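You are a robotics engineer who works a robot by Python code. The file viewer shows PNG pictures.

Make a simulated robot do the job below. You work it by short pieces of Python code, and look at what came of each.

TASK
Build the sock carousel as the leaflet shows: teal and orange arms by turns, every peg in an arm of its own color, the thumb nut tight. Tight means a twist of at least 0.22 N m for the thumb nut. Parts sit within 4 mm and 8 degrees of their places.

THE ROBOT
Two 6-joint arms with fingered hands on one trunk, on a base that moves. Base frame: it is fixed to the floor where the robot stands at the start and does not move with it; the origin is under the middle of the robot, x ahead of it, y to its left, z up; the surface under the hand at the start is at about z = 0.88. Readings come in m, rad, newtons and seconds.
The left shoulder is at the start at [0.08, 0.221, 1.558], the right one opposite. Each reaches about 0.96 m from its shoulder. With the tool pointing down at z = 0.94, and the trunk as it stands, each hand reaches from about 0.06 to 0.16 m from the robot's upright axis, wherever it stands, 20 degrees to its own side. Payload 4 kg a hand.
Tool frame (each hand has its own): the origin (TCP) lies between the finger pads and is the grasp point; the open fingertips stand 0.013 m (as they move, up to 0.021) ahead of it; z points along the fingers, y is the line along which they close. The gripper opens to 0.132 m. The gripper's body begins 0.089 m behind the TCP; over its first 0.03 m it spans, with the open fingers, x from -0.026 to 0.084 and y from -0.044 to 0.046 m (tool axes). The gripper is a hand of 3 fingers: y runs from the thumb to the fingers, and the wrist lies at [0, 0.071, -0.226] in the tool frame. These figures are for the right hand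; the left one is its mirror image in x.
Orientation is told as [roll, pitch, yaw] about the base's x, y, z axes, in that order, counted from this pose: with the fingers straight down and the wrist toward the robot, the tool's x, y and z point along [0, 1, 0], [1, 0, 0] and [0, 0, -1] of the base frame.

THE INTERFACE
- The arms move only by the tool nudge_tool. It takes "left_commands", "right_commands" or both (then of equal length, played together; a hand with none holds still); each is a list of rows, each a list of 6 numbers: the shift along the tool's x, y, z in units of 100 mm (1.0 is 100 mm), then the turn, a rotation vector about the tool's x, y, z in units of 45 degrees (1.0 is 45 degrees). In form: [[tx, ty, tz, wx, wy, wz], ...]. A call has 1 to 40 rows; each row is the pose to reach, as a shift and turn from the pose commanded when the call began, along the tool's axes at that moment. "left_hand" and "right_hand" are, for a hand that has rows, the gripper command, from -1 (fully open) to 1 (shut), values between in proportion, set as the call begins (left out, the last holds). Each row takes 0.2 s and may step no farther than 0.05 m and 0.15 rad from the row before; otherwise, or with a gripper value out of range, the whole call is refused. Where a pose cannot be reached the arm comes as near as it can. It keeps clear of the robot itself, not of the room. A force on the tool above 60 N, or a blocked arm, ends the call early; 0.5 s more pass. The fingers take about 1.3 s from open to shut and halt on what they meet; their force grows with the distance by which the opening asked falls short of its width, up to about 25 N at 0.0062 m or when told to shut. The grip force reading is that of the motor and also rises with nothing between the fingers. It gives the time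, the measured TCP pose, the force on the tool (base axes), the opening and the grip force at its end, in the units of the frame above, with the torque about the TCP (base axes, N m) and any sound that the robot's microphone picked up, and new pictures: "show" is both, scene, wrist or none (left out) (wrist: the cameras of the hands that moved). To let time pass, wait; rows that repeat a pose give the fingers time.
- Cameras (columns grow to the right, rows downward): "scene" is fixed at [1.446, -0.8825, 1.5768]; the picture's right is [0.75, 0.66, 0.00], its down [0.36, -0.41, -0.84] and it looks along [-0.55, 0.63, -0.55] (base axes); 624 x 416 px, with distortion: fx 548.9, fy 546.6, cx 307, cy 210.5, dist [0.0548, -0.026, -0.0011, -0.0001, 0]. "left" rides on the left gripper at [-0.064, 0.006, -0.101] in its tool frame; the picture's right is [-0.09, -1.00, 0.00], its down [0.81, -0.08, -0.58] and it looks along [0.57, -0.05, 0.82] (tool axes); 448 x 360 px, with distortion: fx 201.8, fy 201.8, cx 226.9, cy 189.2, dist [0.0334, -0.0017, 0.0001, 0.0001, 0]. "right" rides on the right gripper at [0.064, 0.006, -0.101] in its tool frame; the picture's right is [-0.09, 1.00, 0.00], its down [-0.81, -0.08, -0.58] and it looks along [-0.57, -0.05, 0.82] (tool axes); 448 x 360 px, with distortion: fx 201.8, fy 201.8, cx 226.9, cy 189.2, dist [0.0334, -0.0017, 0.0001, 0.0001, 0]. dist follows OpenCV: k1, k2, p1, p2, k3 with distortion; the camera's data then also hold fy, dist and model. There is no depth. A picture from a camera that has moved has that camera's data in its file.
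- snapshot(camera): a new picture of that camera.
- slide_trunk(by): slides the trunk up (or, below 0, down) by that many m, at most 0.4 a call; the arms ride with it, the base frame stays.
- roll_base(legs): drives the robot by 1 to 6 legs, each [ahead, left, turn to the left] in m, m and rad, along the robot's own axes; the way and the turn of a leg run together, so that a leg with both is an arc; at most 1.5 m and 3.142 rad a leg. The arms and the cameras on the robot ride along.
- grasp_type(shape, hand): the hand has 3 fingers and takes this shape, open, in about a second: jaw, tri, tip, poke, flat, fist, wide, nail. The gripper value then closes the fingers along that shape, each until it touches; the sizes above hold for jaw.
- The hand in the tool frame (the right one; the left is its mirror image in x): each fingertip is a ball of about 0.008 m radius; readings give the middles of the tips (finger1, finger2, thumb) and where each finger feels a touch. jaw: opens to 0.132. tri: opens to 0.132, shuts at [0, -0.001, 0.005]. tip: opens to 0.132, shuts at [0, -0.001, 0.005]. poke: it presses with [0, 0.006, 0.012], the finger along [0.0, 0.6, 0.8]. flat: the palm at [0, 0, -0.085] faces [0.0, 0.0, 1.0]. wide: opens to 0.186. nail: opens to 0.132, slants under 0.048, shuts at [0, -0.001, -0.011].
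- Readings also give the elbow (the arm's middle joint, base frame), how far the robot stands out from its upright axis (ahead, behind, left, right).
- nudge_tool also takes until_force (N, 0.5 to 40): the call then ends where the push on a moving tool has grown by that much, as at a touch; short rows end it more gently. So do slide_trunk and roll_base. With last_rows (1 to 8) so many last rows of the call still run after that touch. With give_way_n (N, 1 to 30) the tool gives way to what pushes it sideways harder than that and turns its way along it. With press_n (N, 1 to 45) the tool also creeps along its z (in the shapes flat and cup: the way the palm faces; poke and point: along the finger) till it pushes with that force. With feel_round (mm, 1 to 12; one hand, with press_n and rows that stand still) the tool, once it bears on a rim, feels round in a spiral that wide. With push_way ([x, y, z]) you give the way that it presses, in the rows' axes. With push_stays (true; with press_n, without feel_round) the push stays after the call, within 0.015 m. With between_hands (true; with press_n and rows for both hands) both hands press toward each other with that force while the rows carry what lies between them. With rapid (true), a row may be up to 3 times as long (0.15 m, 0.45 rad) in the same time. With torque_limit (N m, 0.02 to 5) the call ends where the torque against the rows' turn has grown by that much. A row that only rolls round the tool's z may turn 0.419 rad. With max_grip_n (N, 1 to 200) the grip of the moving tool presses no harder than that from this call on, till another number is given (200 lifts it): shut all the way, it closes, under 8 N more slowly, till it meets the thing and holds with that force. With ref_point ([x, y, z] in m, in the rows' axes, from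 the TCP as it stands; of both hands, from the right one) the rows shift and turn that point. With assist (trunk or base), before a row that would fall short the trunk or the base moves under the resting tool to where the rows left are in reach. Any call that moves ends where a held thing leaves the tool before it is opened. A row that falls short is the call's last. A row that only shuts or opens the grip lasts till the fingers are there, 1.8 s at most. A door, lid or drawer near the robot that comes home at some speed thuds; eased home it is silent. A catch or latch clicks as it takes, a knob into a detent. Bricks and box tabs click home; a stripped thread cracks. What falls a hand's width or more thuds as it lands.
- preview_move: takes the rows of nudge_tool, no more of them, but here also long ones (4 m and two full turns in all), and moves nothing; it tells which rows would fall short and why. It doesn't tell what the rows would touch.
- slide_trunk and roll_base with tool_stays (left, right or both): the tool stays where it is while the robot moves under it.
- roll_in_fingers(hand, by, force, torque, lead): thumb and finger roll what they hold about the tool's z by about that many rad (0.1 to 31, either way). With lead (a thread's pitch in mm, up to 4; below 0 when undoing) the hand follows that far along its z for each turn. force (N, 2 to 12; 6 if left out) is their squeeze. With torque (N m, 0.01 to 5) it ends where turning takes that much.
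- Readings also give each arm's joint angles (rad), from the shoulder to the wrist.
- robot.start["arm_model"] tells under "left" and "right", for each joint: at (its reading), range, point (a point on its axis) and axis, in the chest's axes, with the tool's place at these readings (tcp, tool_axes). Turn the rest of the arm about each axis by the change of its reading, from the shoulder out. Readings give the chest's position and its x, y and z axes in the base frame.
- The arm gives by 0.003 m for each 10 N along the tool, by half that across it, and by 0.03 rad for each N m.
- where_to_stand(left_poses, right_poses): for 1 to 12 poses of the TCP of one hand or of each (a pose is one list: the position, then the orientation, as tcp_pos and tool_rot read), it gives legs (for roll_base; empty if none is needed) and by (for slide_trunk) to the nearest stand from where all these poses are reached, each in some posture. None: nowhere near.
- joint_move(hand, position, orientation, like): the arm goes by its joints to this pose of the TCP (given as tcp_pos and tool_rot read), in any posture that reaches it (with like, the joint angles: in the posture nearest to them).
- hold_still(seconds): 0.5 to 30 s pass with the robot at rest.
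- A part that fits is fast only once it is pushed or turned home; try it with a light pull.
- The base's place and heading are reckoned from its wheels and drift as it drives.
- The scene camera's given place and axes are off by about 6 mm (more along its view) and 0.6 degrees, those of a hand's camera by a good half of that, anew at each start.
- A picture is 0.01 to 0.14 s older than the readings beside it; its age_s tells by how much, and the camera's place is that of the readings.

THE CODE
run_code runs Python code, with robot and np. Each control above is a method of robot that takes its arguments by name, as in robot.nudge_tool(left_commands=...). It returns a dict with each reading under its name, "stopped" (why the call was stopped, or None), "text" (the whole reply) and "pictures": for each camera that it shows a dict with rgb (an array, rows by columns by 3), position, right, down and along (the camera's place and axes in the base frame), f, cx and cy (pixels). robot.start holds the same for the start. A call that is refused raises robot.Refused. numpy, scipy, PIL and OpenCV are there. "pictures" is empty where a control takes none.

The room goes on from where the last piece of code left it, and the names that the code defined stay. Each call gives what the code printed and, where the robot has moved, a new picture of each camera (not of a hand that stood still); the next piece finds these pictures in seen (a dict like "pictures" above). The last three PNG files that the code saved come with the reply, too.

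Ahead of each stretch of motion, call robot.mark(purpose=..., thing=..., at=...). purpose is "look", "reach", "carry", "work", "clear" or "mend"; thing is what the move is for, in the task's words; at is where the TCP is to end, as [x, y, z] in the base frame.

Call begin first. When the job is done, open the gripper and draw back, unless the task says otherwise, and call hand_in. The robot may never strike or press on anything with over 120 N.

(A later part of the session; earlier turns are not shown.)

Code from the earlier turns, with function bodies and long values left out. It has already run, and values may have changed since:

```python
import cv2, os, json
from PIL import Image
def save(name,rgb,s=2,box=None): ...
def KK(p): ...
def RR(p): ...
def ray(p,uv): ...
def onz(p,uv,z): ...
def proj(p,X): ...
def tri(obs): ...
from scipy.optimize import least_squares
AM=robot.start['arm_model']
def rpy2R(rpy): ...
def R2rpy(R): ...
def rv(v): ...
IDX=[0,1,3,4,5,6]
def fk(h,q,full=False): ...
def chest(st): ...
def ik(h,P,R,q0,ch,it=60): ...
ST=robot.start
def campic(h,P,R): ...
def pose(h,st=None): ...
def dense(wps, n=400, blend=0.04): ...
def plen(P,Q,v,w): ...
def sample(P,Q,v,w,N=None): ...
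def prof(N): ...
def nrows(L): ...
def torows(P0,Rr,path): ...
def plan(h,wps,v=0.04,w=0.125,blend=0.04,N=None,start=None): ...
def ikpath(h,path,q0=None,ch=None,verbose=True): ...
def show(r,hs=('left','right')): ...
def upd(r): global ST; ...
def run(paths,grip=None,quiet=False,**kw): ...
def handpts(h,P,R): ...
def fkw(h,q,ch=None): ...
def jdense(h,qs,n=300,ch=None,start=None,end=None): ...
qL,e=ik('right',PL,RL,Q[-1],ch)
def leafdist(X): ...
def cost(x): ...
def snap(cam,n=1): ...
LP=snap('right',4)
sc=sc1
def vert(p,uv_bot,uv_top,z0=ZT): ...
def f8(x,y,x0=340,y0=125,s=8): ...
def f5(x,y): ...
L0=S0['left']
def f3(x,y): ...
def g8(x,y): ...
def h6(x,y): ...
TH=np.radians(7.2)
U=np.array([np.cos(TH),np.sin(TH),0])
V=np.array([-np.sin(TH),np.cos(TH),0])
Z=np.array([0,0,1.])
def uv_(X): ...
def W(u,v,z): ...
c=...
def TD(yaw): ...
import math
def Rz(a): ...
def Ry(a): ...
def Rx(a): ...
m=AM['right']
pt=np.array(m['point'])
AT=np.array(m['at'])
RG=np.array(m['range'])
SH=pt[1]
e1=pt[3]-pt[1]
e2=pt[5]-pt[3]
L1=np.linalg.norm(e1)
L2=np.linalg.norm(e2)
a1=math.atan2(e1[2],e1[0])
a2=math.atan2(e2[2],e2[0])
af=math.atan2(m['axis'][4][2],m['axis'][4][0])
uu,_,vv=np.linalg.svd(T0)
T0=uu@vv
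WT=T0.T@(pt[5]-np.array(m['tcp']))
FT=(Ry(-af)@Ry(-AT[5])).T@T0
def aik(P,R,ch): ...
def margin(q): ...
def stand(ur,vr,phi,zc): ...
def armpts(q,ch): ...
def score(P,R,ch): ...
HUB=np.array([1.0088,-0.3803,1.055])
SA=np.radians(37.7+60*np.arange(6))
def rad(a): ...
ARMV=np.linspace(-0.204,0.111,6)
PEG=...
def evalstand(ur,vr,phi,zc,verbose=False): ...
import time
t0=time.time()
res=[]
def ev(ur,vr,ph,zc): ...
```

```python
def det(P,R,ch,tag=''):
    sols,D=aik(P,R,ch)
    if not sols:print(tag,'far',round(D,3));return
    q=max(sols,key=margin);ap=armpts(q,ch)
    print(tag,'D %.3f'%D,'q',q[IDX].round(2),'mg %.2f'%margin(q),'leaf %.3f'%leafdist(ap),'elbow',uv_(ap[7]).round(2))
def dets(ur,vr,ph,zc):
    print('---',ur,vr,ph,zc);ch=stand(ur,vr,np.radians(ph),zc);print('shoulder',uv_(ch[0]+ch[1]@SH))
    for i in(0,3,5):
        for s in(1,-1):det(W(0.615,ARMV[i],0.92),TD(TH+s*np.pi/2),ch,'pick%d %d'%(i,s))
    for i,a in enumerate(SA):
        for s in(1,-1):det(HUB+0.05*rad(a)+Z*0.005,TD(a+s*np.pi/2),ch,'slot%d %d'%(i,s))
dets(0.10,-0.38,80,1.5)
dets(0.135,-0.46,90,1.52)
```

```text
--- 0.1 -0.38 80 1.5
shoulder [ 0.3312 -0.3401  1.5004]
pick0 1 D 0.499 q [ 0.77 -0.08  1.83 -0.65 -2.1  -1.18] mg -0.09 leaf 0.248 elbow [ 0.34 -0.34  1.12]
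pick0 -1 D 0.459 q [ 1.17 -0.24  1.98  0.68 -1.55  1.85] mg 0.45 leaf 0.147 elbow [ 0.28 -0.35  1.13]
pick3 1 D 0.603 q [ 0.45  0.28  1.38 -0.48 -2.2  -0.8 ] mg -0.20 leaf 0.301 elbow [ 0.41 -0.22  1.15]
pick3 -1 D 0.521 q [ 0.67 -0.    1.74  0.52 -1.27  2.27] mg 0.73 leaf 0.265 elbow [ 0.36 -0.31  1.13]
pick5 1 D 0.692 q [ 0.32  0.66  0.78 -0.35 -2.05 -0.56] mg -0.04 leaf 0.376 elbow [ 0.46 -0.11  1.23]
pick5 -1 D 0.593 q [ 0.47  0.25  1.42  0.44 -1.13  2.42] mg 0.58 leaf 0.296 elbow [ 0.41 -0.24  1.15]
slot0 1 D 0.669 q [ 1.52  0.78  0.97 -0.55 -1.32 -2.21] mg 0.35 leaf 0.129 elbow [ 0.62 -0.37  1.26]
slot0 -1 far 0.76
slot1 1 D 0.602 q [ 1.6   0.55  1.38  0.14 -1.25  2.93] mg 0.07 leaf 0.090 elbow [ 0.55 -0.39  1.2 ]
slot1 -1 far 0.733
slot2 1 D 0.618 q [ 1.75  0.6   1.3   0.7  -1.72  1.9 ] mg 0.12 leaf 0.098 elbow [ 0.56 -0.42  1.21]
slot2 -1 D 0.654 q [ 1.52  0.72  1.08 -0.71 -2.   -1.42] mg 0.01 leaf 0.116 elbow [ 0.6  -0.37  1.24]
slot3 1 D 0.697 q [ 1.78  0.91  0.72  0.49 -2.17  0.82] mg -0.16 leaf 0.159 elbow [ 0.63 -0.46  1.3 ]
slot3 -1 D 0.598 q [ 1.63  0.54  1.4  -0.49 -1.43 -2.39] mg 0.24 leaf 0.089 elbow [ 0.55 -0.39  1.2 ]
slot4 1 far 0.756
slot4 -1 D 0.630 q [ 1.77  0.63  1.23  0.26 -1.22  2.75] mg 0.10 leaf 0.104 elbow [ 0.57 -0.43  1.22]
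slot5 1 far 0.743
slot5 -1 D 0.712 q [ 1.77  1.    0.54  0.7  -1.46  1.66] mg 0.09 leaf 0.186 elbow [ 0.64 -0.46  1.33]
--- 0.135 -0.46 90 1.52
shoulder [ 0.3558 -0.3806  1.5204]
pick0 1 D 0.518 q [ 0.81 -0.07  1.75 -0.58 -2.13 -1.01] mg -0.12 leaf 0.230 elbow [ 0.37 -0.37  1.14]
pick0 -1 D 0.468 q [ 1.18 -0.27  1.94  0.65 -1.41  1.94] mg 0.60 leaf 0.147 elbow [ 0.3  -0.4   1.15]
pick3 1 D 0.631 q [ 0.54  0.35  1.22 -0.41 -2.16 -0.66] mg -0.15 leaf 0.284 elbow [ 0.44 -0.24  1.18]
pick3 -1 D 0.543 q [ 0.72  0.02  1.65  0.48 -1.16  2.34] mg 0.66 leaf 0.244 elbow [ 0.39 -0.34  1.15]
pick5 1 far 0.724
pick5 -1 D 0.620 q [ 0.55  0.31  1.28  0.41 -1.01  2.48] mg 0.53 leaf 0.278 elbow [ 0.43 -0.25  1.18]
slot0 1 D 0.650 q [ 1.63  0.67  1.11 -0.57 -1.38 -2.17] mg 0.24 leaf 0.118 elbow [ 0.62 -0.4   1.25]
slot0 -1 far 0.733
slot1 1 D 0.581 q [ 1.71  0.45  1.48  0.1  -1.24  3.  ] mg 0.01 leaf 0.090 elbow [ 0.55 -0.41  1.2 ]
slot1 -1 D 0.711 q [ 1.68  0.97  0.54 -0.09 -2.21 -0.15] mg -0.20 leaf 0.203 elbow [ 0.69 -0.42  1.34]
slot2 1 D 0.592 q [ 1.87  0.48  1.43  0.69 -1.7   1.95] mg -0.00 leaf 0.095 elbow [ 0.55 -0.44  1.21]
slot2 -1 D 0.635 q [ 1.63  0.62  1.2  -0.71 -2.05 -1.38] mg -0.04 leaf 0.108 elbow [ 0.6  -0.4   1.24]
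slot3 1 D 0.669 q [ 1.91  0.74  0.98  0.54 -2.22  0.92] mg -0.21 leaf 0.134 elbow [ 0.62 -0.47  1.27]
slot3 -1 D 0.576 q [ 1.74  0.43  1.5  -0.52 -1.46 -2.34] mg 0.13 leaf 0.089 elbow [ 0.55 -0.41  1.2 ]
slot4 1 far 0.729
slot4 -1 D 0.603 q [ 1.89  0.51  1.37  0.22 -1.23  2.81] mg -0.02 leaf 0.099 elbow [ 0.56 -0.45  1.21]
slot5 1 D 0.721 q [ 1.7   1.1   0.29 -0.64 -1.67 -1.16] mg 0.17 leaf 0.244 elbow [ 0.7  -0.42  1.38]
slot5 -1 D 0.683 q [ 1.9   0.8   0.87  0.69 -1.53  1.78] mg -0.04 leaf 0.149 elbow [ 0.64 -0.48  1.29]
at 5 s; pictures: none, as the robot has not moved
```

```python
def RT(yaw,tau):return TD(yaw)@Ry(tau)
def sc2(P,R,ch):
    sols,D=aik(P,R,ch)
    if not sols:return (0.70-D)*8
    q=max(sols,key=margin);ap=armpts(q,ch)
    return min(margin(q),(0.722-D)*8,(leafdist(ap)-0.075)*8,(ap[:,2].min()-1.06)*5)
def ev2(ur,vr,ph,zc,taus=(-0.14,0,0.14),verbose=True):
    ch=stand(ur,vr,np.radians(ph),zc);opts=[(s,t) for s in(1,-1) for t in taus]
    pk=np.array([[sc2(W(0.615,v,0.92),RT(TH+s*np.pi/2,t),ch) for s,t in opts] for v in ARMV])
    sl=np.array([[min(sc2(HUB+0.05*rad(a)+Z*dz,RT(a+s*np.pi/2,t),ch) for dz in(0.005,0.04)) for s,t in opts] for a in SA])
    M=np.minimum(pk[:,None,:],sl[None,:,:]).max(2)
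    import itertools
    best=max((min(M[a,b] for a,b in zip((0,4,5,1,2,3),tp+op)),tp,op) for par in(0,1) for tp in itertools.permutations(range(par,6,2)) for op in itertools.permutations(range(1-par,6,2)))
    if verbose:print(pk.round(2));print(sl.round(2))
    return best
res=[]
for ph,ur in((90,0.135),(80,0.135),(70,0.135),(80,0.11),(70,0.09)):
    p=np.radians(ph);rr_=[]
    for vs in(-0.42,-0.38,-0.34,-0.30,-0.26):
        for zc in(1.5,1.54,1.58):
            vr=vs-(0.08*np.sin(p)-0.221*np.cos(p));b_=ev2(ur,vr,ph,zc,verbose=False);rr_.append((round(float(b_[0]),2),b_[1:],ph,ur,round(float(vr),3),vs,zc))
    for r_ in sorted(rr_,reverse=True)[:3]:print(r_)
```

```text
(0.03, ((5, 1, 3), (4, 2, 0)), 90, 0.135, -0.46, -0.38, 1.58)
(-0.02, ((5, 1, 3), (4, 2, 0)), 90, 0.135, -0.46, -0.38, 1.54)
(-0.04, ((5, 3, 1), (0, 4, 2)), 90, 0.135, -0.42, -0.34, 1.54)
(0.04, ((5, 3, 1), (0, 4, 2)), 80, 0.135, -0.38, -0.34, 1.58)
(0.03, ((5, 1, 3), (4, 2, 0)), 80, 0.135, -0.42, -0.38, 1.58)
(0.02, ((5, 3, 1), (4, 0, 2)), 80, 0.135, -0.34, -0.3, 1.58)
(0.09, ((1, 5, 3), (0, 4, 2)), 70, 0.135, -0.26, -0.26, 1.58)
(0.08, ((5, 3, 1), (0, 4, 2)), 70, 0.135, -0.3, -0.3, 1.58)
(0.05, ((1, 5, 3), (0, 4, 2)), 70, 0.135, -0.26, -0.26, 1.54)
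(0.07, ((5, 1, 3), (0, 4, 2)), 80, 0.11, -0.38, -0.34, 1.58)
(0.03, ((5, 3, 1), (4, 0, 2)), 80, 0.11, -0.34, -0.3, 1.58)
(0.03, ((5, 1, 3), (4, 2, 0)), 80, 0.11, -0.42, -0.38, 1.58)
(0.04, ((5, 3, 1), (0, 4, 2)), 70, 0.09, -0.3, -0.3, 1.54)
(0.04, ((5, 1, 3), (4, 2, 0)), 70, 0.09, -0.34, -0.34, 1.58)
(0.03, ((5, 1, 3), (4, 2, 0)), 70, 0.09, -0.38, -0.38, 1.58)
at 5 s; pictures: none, as the robot has not moved
```

```python
L0=snap('left',4)
def grid(name,rgb,box,s,step=10,draw=None):
    x0,y0,x1,y1=box;im=cv2.resize(rgb[y0:y1,x0:x1],None,fx=s,fy=s,interpolation=cv2.INTER_CUBIC).copy()
    if step:
        for x in range((x0+step-1)//step*step,x1,step):
            X=int((x-x0+.5)*s);cv2.line(im,(X,0),(X,8),(255,0,0),1);cv2.putText(im,str(x),(X-12,20),0,0.4,(255,0,0),1)
        for y in range((y0+step-1)//step*step,y1,step):
            Y=int((y-y0+.5)*s);cv2.line(im,(0,Y),(8,Y),(255,0,0),1);cv2.putText(im,str(y),(10,Y+4),0,0.4,(255,0,0),1)
    for pl,col in (draw or []):
        q=((np.array(pl)-[x0,y0]+.5)*s-.5)
        if len(q)==1:cv2.drawMarker(im,tuple(int(round(v)) for v in q[0]),col,cv2.MARKER_CROSS,10,1)
        else:cv2.polylines(im,[np.round(q*16).astype(np.int32)],False,col,1,cv2.LINE_AA,4)
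    Image.fromarray(im).save(name)
grid('a.png',L0['rgb'],(140,85,320,165),9)
grid('b.png',sc['rgb'],(270,230,352,300),16)
grid('c.png',sc['rgb'],(238,168,304,214),20)
```

```text
at 5 s; pictures: a.png, b.png, c.png
```

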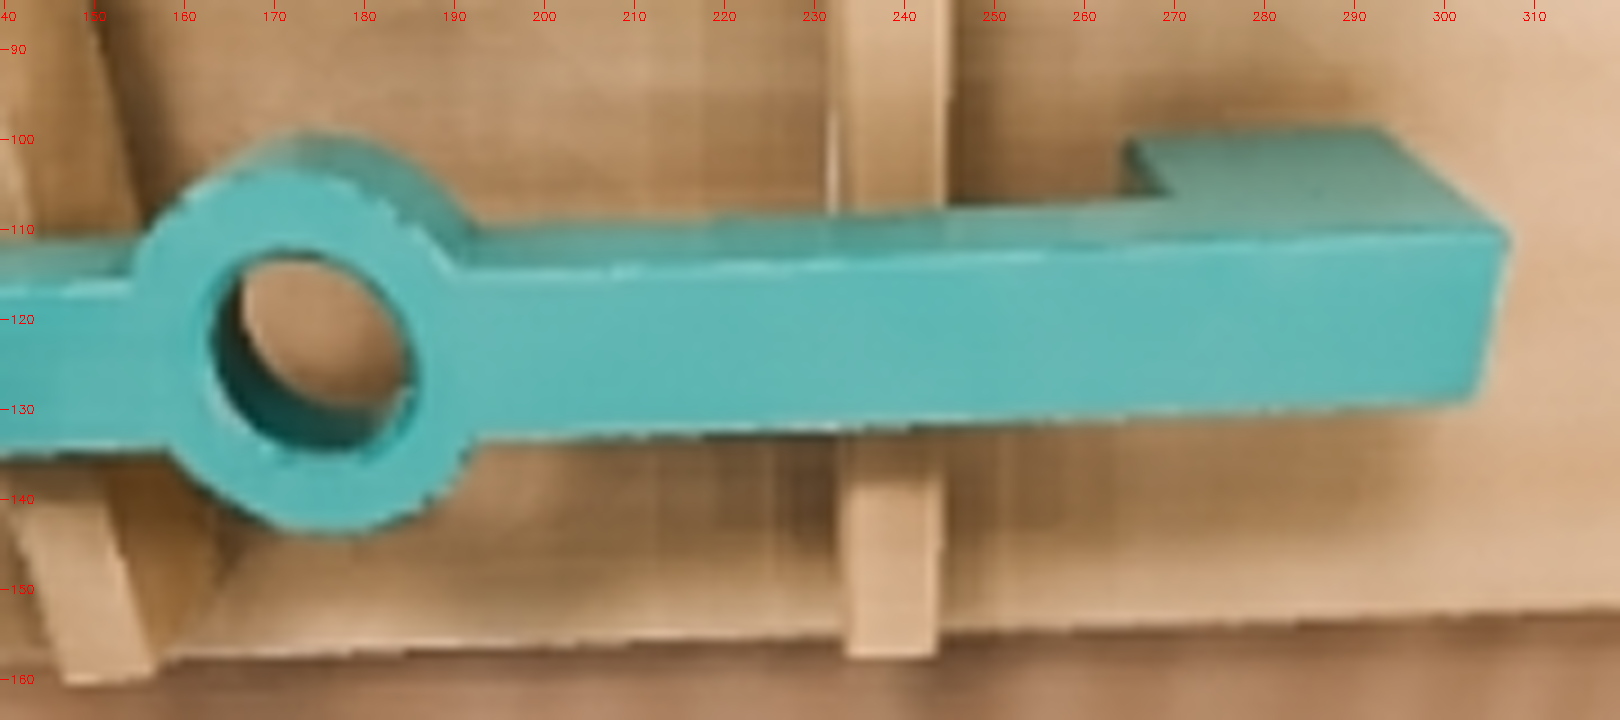

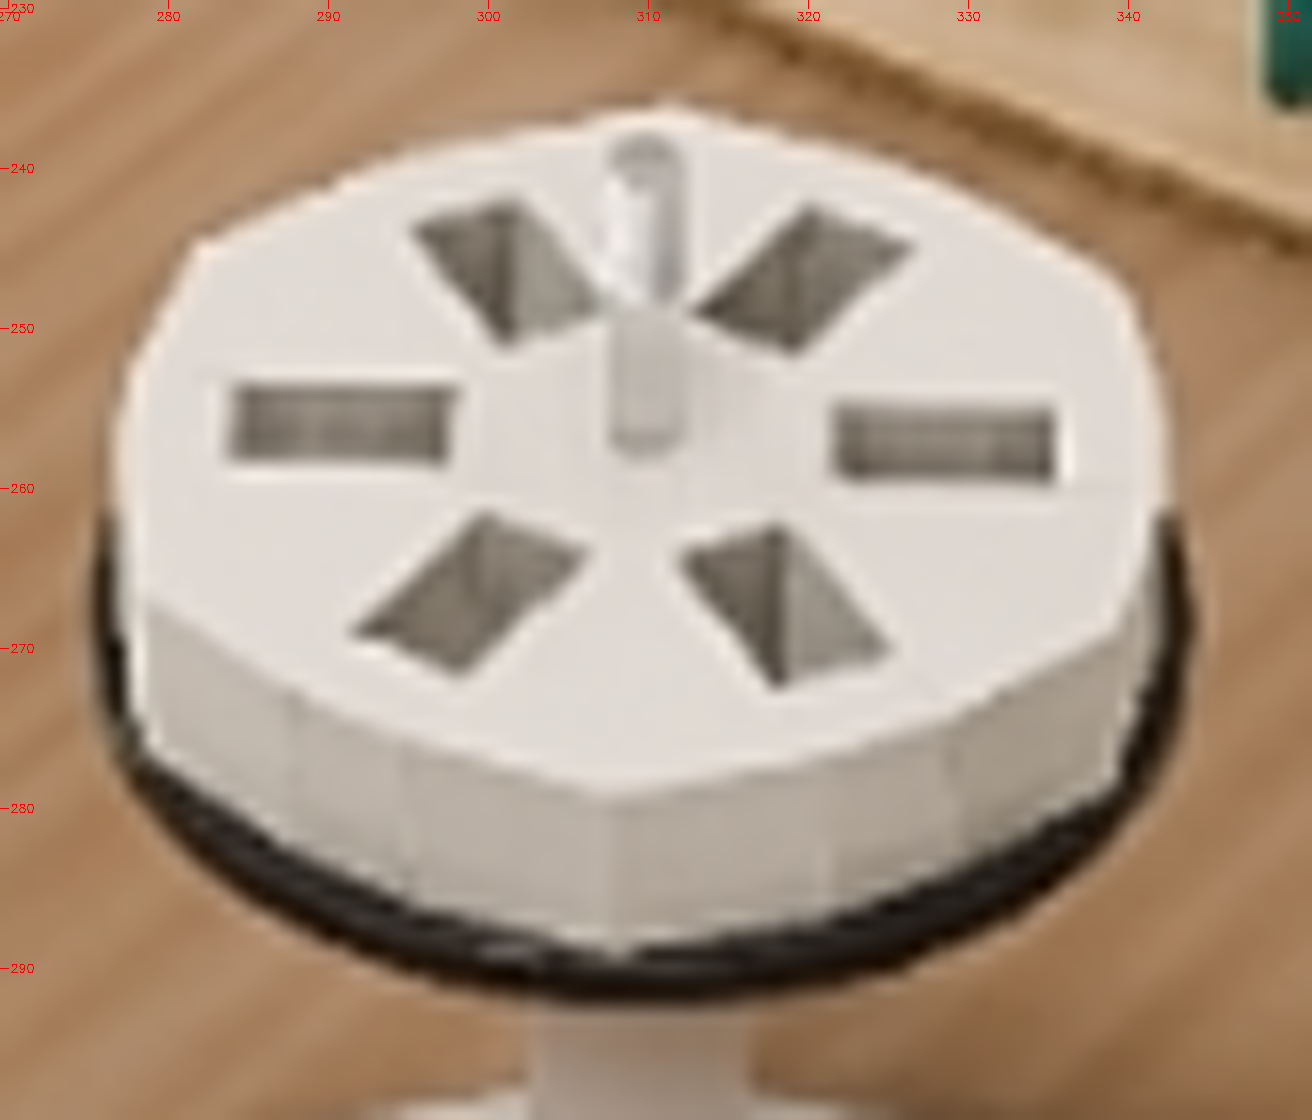

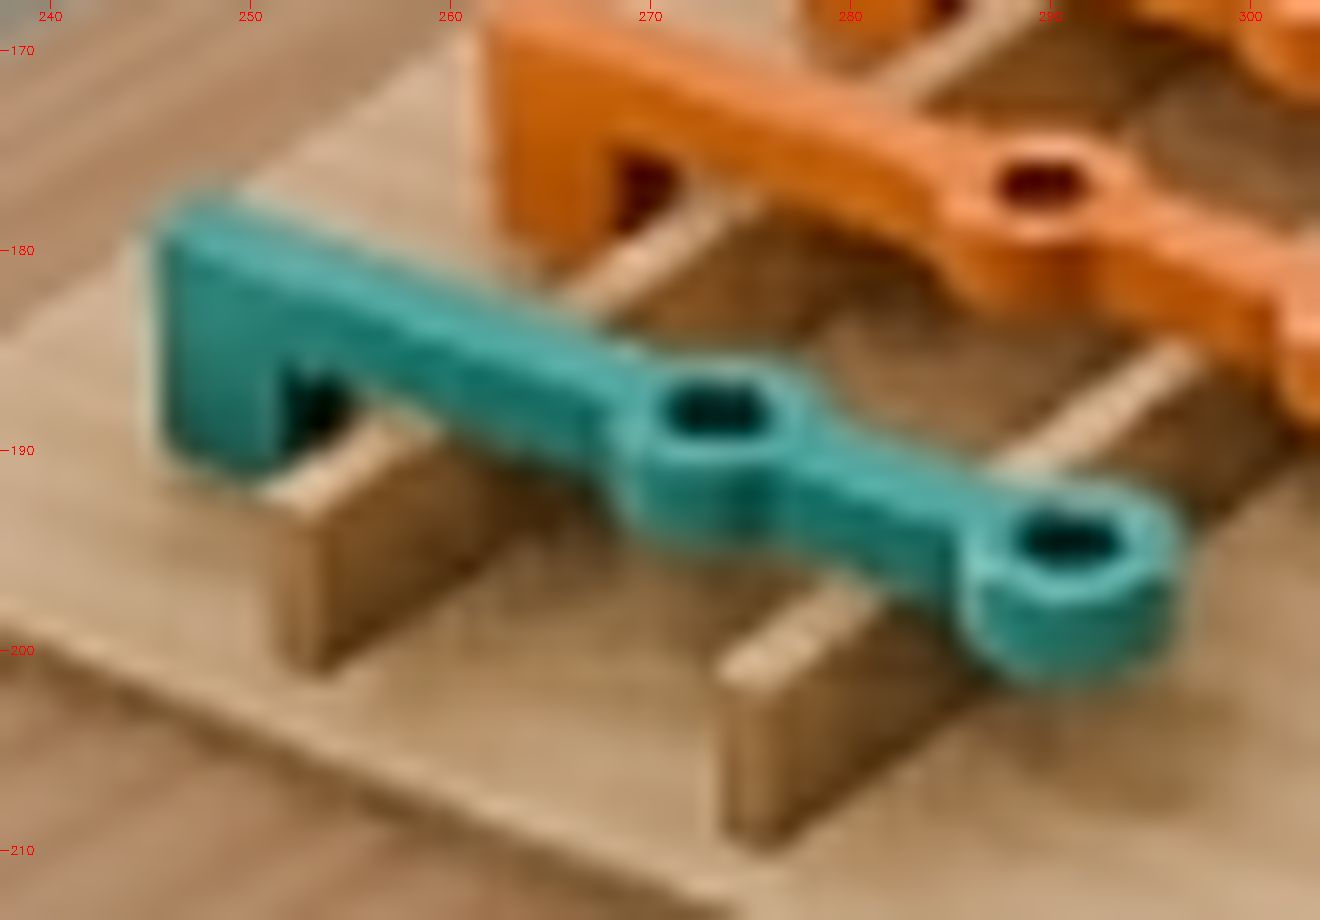

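```python
zt=0.9275
def a9(x,y):return f8(x,y,140,85,9)
P_={k:uv_(onz(L0,a9(*p),zt)) for k,p in dict(c1=(1509,232),c2=(1476,400),e1=(455,268),e2=(475,440),hl=(210,340),hr=(422,365),ht=(300,249),hb=(328,453),rt=(285,168),rb=(335,535)).items()}
for k in P_:print(k,P_[k])
def drop(p,top,uvb):
    o,d=ray(p,uvb);t=((top-o)[:2]@d[:2])/(d[:2]@d[:2]);return o+t*d
c1=onz(L0,a9(1509,232),zt);print('tenon bottom',uv_(drop(L0,c1,a9(1380,127))))
print('bar bottom',uv_(drop(L0,onz(L0,a9(455,268),zt),a9(478,226))))
print('tenon len',uv_(onz(L0,a9(1130,140),0.899)),uv_(onz(L0,a9(1380,127),0.899)),uv_(onz(L0,a9(1172,196),0.9165)))
print('rail',[uv_(onz(L0,a9(*p),0.9165)) for p in[(848,655),(938,655),(65,685),(158,677)]])
def c20(x,y):return f8(x,y,238,168,20)
t_=onz(sc,c20(158,228),zt);print('scene arm0',uv_(t_),uv_(drop(sc,t_,c20(165,450))));t_=onz(sc,c20(440,340),zt);print(uv_(drop(sc,t_,c20(442,425))))
def b16(x,y):return f8(x,y,270,230,16)
SL=[[(833,403),(1057,407),(1057,487),(833,483)],[(690,313),(812,203),(918,246),(797,358)],[(503,353),(410,228),(515,197),(605,313)],[(449,466),(226,462),(234,382),(459,385)],[(590,550),(460,682),(349,632),(483,511)],[(781,520),(893,654),(778,693),(677,553)]]
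c=np.mean([onz(sc,b16(*p),1.055) for s_ in SL for p in s_],0);print(c)
for a,s_ in zip(SA,SL):print([(np.array([(onz(sc,b16(*p),1.055)-c)@rad(a),(onz(sc,b16(*p),1.055)-c)@rad(a+np.pi/2)])*1000).round(1) for p in s_])
print('hub r',[round(np.linalg.norm(onz(sc,b16(*p),1.055)-c),4) for p in[(115,430),(1170,450),(612,797),(672,102),(200,245)]])
t_=onz(sc,b16(612,797),1.055);print('hub height',drop(sc,t_,b16(615,958)),'stud w',np.linalg.norm(onz(sc,b16(608,435),1.055)-onz(sc,b16(684,435),1.055)),drop(sc,c,b16(647,158)))
print('arms',[ (uv_(onz(sc,g8(*p),zt))[:2],uv_(onz(sc,g8(*q),zt))[:2]) for p,q in [((433,549),(573,600)),((561,458),(698,507)),((680,374),(816,417)),((794,292),(926,335)),((900,218),(1030,258)),((1000,149),(1130,184))]])
```

```text
c1 [0.5772 0.1074 0.9275]
c2 [0.5772 0.1177 0.9275]
e1 [0.6416 0.1072 0.9275]
e2 [0.6418 0.118  0.9275]
hl [0.6576 0.1111 0.9275]
hr [0.6445 0.113  0.9275]
ht [0.6509 0.1058 0.9275]
hb [0.6515 0.1186 0.9275]
rt [0.6509 0.1012 0.9275]
rb [0.6521 0.1242 0.9275]
tenon bottom [0.5771 0.1074 0.8979]
bar bottom [0.6415 0.1072 0.9173]
tenon len [0.5957 0.1073 0.899 ] [0.5774 0.1071 0.899 ] [0.5956 0.1071 0.9165]
rail [array([0.6175, 0.1397, 0.9165]), array([0.6105, 0.1399, 0.9165]), array([0.678 , 0.1402, 0.9165]), array([0.6707, 0.1398, 0.9165])]
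scene arm0 [ 0.5716 -0.209   0.9275] [ 0.5708 -0.2097  0.8969]
[ 0.615 -0.211  0.916]
[ 1.0093 -0.3815  1.055 ]
[array([18.1,  5.9]), array([39.6,  6.7]), array([39.9, -5.7]), array([18.6, -6.4])]
[array([18.5,  6.6]), array([40.3,  6.4]), array([40.1, -6.1]), array([18.2, -6. ])]
[array([17.3,  6.5]), array([39.7,  5.9]), array([39.7, -5.7]), array([18.7, -5.3])]
[array([18.1,  6.2]), array([39.3,  7. ]), array([39.8, -5.5]), array([18.1, -6.4])]
[array([17.5,  5.7]), array([40.3,  6.5]), array([40.1, -6.2]), array([18.3, -6. ])]
[array([17.7,  5.9]), array([39.9,  6.1]), array([40.2, -6.1]), array([17.8, -5.2])]
hub r [np.float64(0.0505), np.float64(0.0505), np.float64(0.0535), np.float64(0.0543), np.float64(0.0529)]
hub height [ 1.0427 -0.4233  1.0356] stud w 0.007283113688494474 [ 1.0096 -0.3812  1.0879]
arms [(array([ 0.6524, -0.2055]), array([ 0.7019, -0.2056])), (array([ 0.652, -0.142]), array([ 0.7018, -0.143 ])), (array([ 0.6518, -0.0793]), array([ 0.701 , -0.0785])), (array([ 0.6511, -0.0143]), array([ 0.7009, -0.0154])), (array([0.6512, 0.0487]), array([0.701 , 0.0479])), (array([0.6517, 0.1112]), array([0.7011, 0.1125]))]
at 5 s; pictures: none, as the robot has not moved
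```

```python
def bestq(P,R,ch=None,near=None):
    sols,D=aik(P,R,ch or chest(ST))
    if not sols:return None
    return max(sols,key=margin) if near is None else min(sols,key=lambda q:np.abs(q-near).sum())
chF=stand(0.11,-0.38,np.radians(80),1.559)
qR=bestq(W(0.607,0.048,1.04),RT(TH-np.pi/2,0),chF);print(qR,fkw('right',qR)[0],R2rpy(fkw('right',qR)[1]))
qn=np.array(ST['right_joint angles'])
P,Qr,Qj=jdense('right',[qn,qR],start=pose('right'));pR=sample(P,Qr,0.04,0.125)
for p in pR:print(p[0],R2rpy(p[1]),round(leafdist(handpts('right',*p)),3),handpts('right',*p)[:,2].min().round(3))
ql=np.array(ST['left_joint angles']);ql1=np.array([0,0.42,0,1.42,0,-1.95,0]);print(fkw('left',ql1)[0],R2rpy(fkw('left',ql1)[1]))
P,Qr,Qj=jdense('left',[ql,ql1],start=pose('left'));pLf=sample(P,Qr,0.04,0.125,N=len(pR))
for p in pLf[::2]:print(p[0],R2rpy(p[1]),handpts('left',*p)[:,2].min().round(3))
print(proj(campic('left',*pLf[-1]),[[0.77,0.22,0.89],[0.78,0.15,0.89],[0.85,0.2,0.89]]))
```

```text
[ 0.5224  0.1048  0.      1.7926  0.4367 -1.3508  2.4699] [ 0.5051 -0.4165  1.0369] [-0.0034 -0.0015 -2.9669]
[ 0.5611 -0.5819  1.0962] [ 1.2481 -0.0679 -1.2925] 0.149 1.06
[ 0.564  -0.5771  1.0826] [ 1.1604 -0.0301 -1.3174] 0.14 1.049
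[ 0.5659 -0.5714  1.0664] [ 1.0512  0.0116 -1.3597] 0.131 1.035
[ 0.5661 -0.5659  1.0517] [ 0.9426  0.046  -1.4136] 0.117 1.018
[ 0.5647 -0.5606  1.0385] [ 0.8353  0.0721 -1.4783] 0.104 1.003
[ 0.5619 -0.5553  1.0271] [ 0.7306  0.0892 -1.5527] 0.093 0.991
[ 0.5579 -0.5499  1.0175] [ 0.6297  0.0972 -1.6355] 0.084 0.983
[ 0.553 -0.544  1.01 ] [ 0.5344  0.0965 -1.7256] 0.076 0.977
[ 0.5473 -0.5376  1.0045] [ 0.4461  0.0879 -1.8218] 0.069 0.974
[ 0.5411 -0.5304  1.001 ] [ 0.3663  0.0729 -1.923 ] 0.065 0.973
[ 0.5347 -0.5222  0.9994] [ 0.2958  0.0535 -2.0286] 0.061 0.974
[ 0.5284 -0.5129  0.9996] [ 0.2353  0.0318 -2.138 ] 0.059 0.978
[ 0.5224 -0.5024  1.0013] [ 0.1844  0.0104 -2.2508] 0.058 0.983
[ 0.517  -0.4907  1.0045] [ 0.1424 -0.0083 -2.3667] 0.059 0.987
[ 0.5124 -0.4777  1.009 ] [ 0.1079 -0.0221 -2.4852] 0.06 0.991
[ 0.5088 -0.4637  1.0145] [ 0.0787 -0.0292 -2.6054] 0.062 0.997
[ 0.5063 -0.4487  1.021 ] [ 0.0523 -0.0283 -2.7265] 0.065 1.004
[ 0.5051 -0.4329  1.0285] [ 0.0259 -0.019  -2.8473] 0.068 1.013
[ 0.505 -0.422  1.034] [ 0.0068 -0.0081 -2.9272] 0.068 1.02
[ 0.5051 -0.4165  1.0369] [-0.0034 -0.0015 -2.9669] 0.067 1.024
[0.672  0.2184 1.0595] [ 0.0016 -0.5889 -0.0009]
[0.6017 0.2197 0.9443] [ 0.001 -0.012 -0.   ] 0.93
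[0.613  0.2195 0.9522] [ 0.001  -0.0703 -0.0001] 0.933
[0.6245 0.2194 0.9615] [ 0.0011 -0.1351 -0.0001] 0.937
[0.635  0.2193 0.9717] [ 0.0011 -0.1999 -0.0002] 0.942
[0.6444 0.2191 0.9832] [ 0.0012 -0.2648 -0.0003] 0.949
[0.6526 0.219  0.9961] [ 0.0012 -0.3296 -0.0004] 0.957
[0.6595 0.2189 1.0102] [ 0.0013 -0.3944 -0.0005] 0.966
[0.6651 0.2187 1.0255] [ 0.0014 -0.4592 -0.0006] 0.977
[0.6692 0.2186 1.042 ] [ 0.0015 -0.5241 -0.0007] 0.989
[0.6716 0.2185 1.0565] [ 0.0015 -0.5781 -0.0008] 1.0
[[236.7829 106.5794]
 [236.8845  42.6939]
 [192.8442  80.4695]]
at 5 s; pictures: none, as the robot has not moved
```

```python
ql1=np.array([0,0.22,0,1.70,0,-1.96,0]);print(fkw('left',ql1)[0],R2rpy(fkw('left',ql1)[1]))
qmid=(qn+qR)/2+[0,-0.05,0,0.22,0,0,0]
P,Qr,Qj=jdense('right',[qn,qmid,qR],start=pose('right'));pR=sample(P,Qr,0.04,0.125)
print([(round(float(p[0][2]),3),round(float(leafdist(handpts('right',*p))),3)) for p in pR],Qj.min(0),Qj.max(0))
P,Qr,Qj=jdense('left',[ql,(ql+ql1)/2+[0,-0.01,0,0.06,0,0,0],ql1],start=pose('left'));pLf=sample(P,Qr,0.04,0.125,N=len(pR))
for p in pLf[::2]:print(p[0],R2rpy(p[1]),'finger',p[0]+p[1]@[0,0.074,0.005],'thumb',p[0]+p[1]@[0,-0.075,0.005])
print(proj(campic('left',*pLf[-1]),[[0.77,0.22,0.89],[0.78,0.15,0.89],[0.85,0.2,0.89]]))
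print(robot.preview_move(right_commands=torows(*pose('right'),pR),left_commands=torows(*pose('left'),pLf))['text'])
```

```text
[0.6136 0.2184 1.0609] [ 0.0016 -0.6589 -0.001 ]
[(1.099, 0.149), (1.09, 0.142), (1.081, 0.134), (1.074, 0.122), (1.069, 0.112), (1.066, 0.104), (1.064, 0.098), (1.063, 0.093), (1.062, 0.089), (1.06, 0.087), (1.058, 0.084), (1.056, 0.082), (1.053, 0.08), (1.05, 0.079), (1.047, 0.077), (1.044, 0.076), (1.041, 0.074), (1.039, 0.073), (1.037, 0.069), (1.037, 0.067)] [ 0.5224  0.1048  0.      0.878   0.4367 -1.963  -0.164 ] [ 1.038   0.555   0.      1.7926  1.213  -1.3508  2.4699]
[0.6015 0.2197 0.944 ] [ 0.001  -0.0135 -0.    ] finger [0.6756 0.2197 0.94  ] thumb [0.5266 0.2197 0.9379]
[0.6115 0.2196 0.9507] [ 0.001  -0.0788 -0.0001] finger [0.6857 0.2196 0.9515] thumb [0.5371 0.2196 0.9398]
[0.6205 0.2194 0.9601] [ 0.0011 -0.1513 -0.0002] finger [0.6944 0.2194 0.9663] thumb [0.5471 0.2194 0.9439]
[0.6278 0.2193 0.9704] [ 0.0011 -0.2238 -0.0003] finger [0.7011 0.2193 0.982 ] thumb [0.5558 0.2193 0.9489]
[0.6328 0.2192 0.9821] [ 0.0012 -0.2963 -0.0003] finger [0.705  0.2191 0.999 ] thumb [0.5625 0.2192 0.9554]
[0.6349 0.219  0.9951] [ 0.0012 -0.3688 -0.0005] finger [0.7057 0.219  1.0171] thumb [0.5668 0.2191 0.9634]
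[0.634  0.2189 1.0093] [ 0.0013 -0.4413 -0.0006] finger [0.703  0.2189 1.0364] thumb [0.5683 0.2189 0.9727]
[0.6299 0.2187 1.0248] [ 0.0014 -0.5139 -0.0007] finger [0.6968 0.2187 1.0568] thumb [0.5671 0.2188 0.9836]
[0.623  0.2186 1.0419] [ 0.0015 -0.5864 -0.0008] finger [0.6874 0.2186 1.0787] thumb [0.5633 0.2187 0.9962]
[0.6153 0.2185 1.0576] [ 0.0016 -0.6468 -0.001 ] finger [0.6774 0.2184 1.0982] thumb [0.5585 0.2185 1.0084]
[[215.18    98.7917]
 [212.4942  40.1404]
 [178.6738  75.0482]]
every row is in reach
left fingertips at the last pose, as now bent (base frame): [[0.674, 0.208, 1.104], [0.674, 0.232, 1.104], [0.556, 0.22, 1.013]]
right fingertips at the last pose, as now bent (base frame): [[0.434, -0.441, 1.033], [0.429, -0.418, 1.033], [0.578, -0.403, 1.034]]
at 5 s; pictures: scene
```

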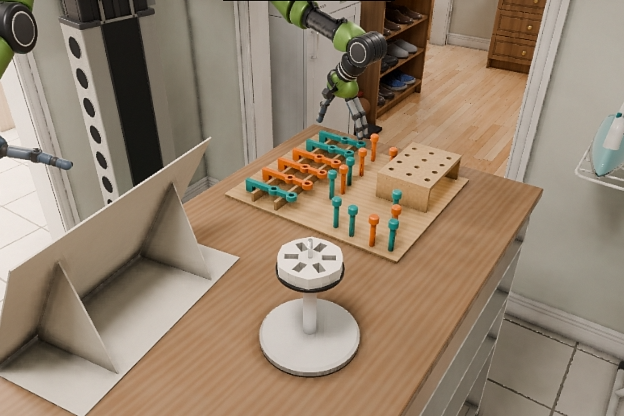

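```python
def lq(x,z,q5):
    f=lambda a:(fkw('left',[0,a[0],0,a[1],0,q5,0])[0]-[x,0,z])[[0,2]]
    a=least_squares(f,[0.5,1.0]).x;return np.array([0,a[0],0,a[1],0,q5,0])
x0_=fkw('left',ql)[0][0]
qs=[ql,lq(x0_-0.006,0.97,-1.99),lq(x0_-0.01,1.01,-1.97),lq(x0_-0.005,1.065,-1.95)]
P,Qr,Qj=jdense('left',qs,start=pose('left'));pLf=sample(P,Qr,0.04,0.125,N=len(pR))
fx=[(p[0]+p[1]@[0,0.074,0.005]) for p in pLf];print(np.array(fx)[::2]);print(min((p[0]+p[1]@[0,-0.075,0.005])[2] for p in pLf))
pv=robot.preview_move(right_commands=torows(*pose('right'),pR),left_commands=torows(*pose('left'),pLf))['text'];print(pv)
if max(f[0] for f in fx)<0.68 and 'every row is in reach' in pv:
    robot.mark(purpose='reach',thing='teal arm',at=list(pR[-1][0]))
    r=run({'right':pR,'left':pLf},show='both')
    L1p=snap('left',3);R1p=r['pictures']['right'];grid('a.png',L1p['rgb'],(60,0,400,200),4,20)
```

```text
[[0.6736 0.2197 0.9381]
 [0.6743 0.2195 0.9423]
 [0.672  0.2194 0.9511]
 [0.6686 0.2192 0.9638]
 [0.664  0.2191 0.9801]
 [0.6585 0.2189 0.9998]
 [0.6539 0.2188 1.0231]
 [0.652  0.2186 1.0502]
 [0.6517 0.2185 1.0795]
 [0.6509 0.2184 1.1038]]
0.9271649373278184
every row is in reach
left fingertips at the last pose, as now bent (base frame): [[0.65, 0.208, 1.11], [0.65, 0.232, 1.11], [0.535, 0.22, 1.015]]
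right fingertips at the last pose, as now bent (base frame): [[0.434, -0.441, 1.033], [0.429, -0.418, 1.033], [0.578, -0.403, 1.034]]
t 10.4 stopped None
right [0.5046, -0.4169, 1.0385] [0.001, 0.0, -2.965] F [-0.1, -0.2, 0.1] M [0.03, 0.01, 0.01] gap 0.1317 gf 0.0 q [0.534, 0.093, 0.0, 1.813, 0.443, -1.36, 2.457]
left [0.591, 0.2186, 1.0661] [-0.003, -0.699, 0.001] F [1.3, 0.4, -0.3] M [0.02, -0.02, 0.03] gap 0.132 gf 0.1 q [-0.002, 0.129, 0.0, 1.827, 0.002, -1.955, 0.003]
at 10 s; pictures: scene, right, left, a.png
```

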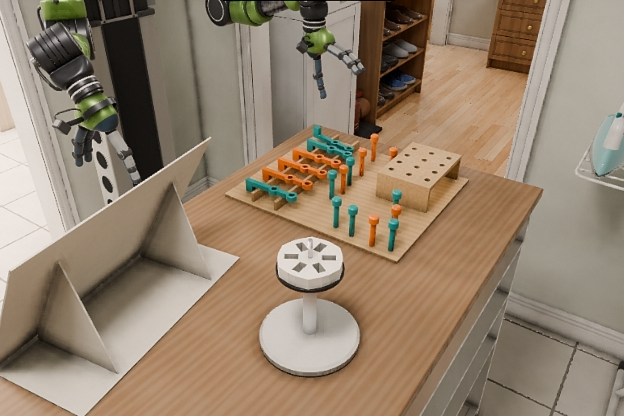

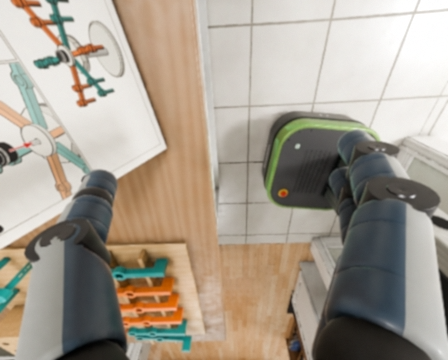

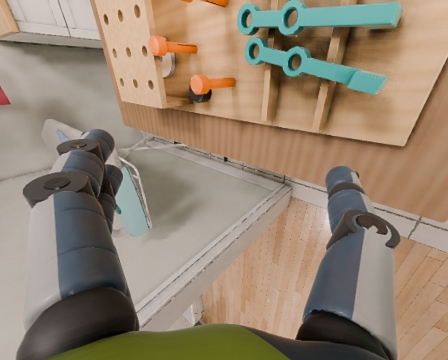

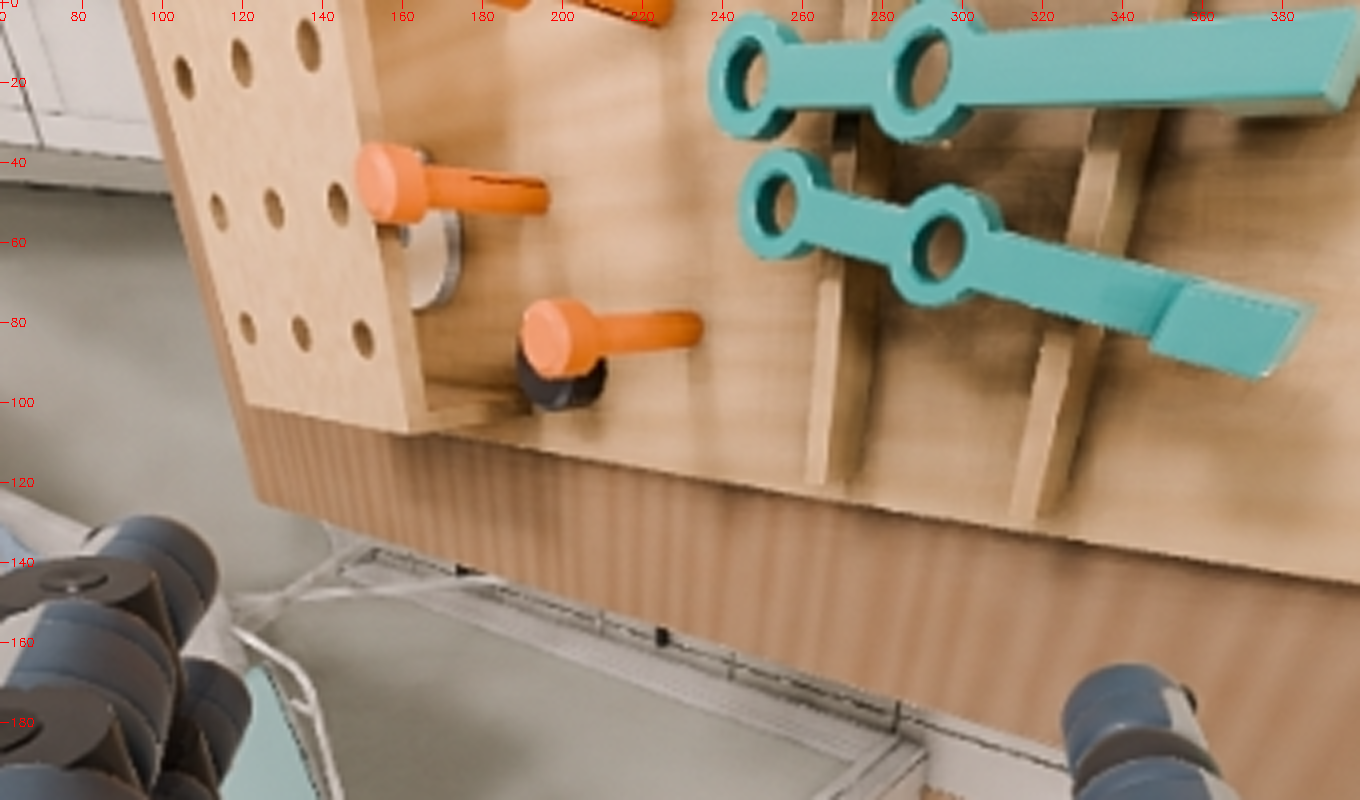

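```python
R1p=snap('right',3);sc2_=snap('scene',4)
grid('a.png',R1p['rgb'],(200,90,400,260),6,10)
grid('b.png',sc2_['rgb'],(295,115,405,185),12,10)
grid('c.png',L1p['rgb'],(130,20,250,125),10,10)
```

```text
at 10 s; pictures: a.png, b.png, c.png
```

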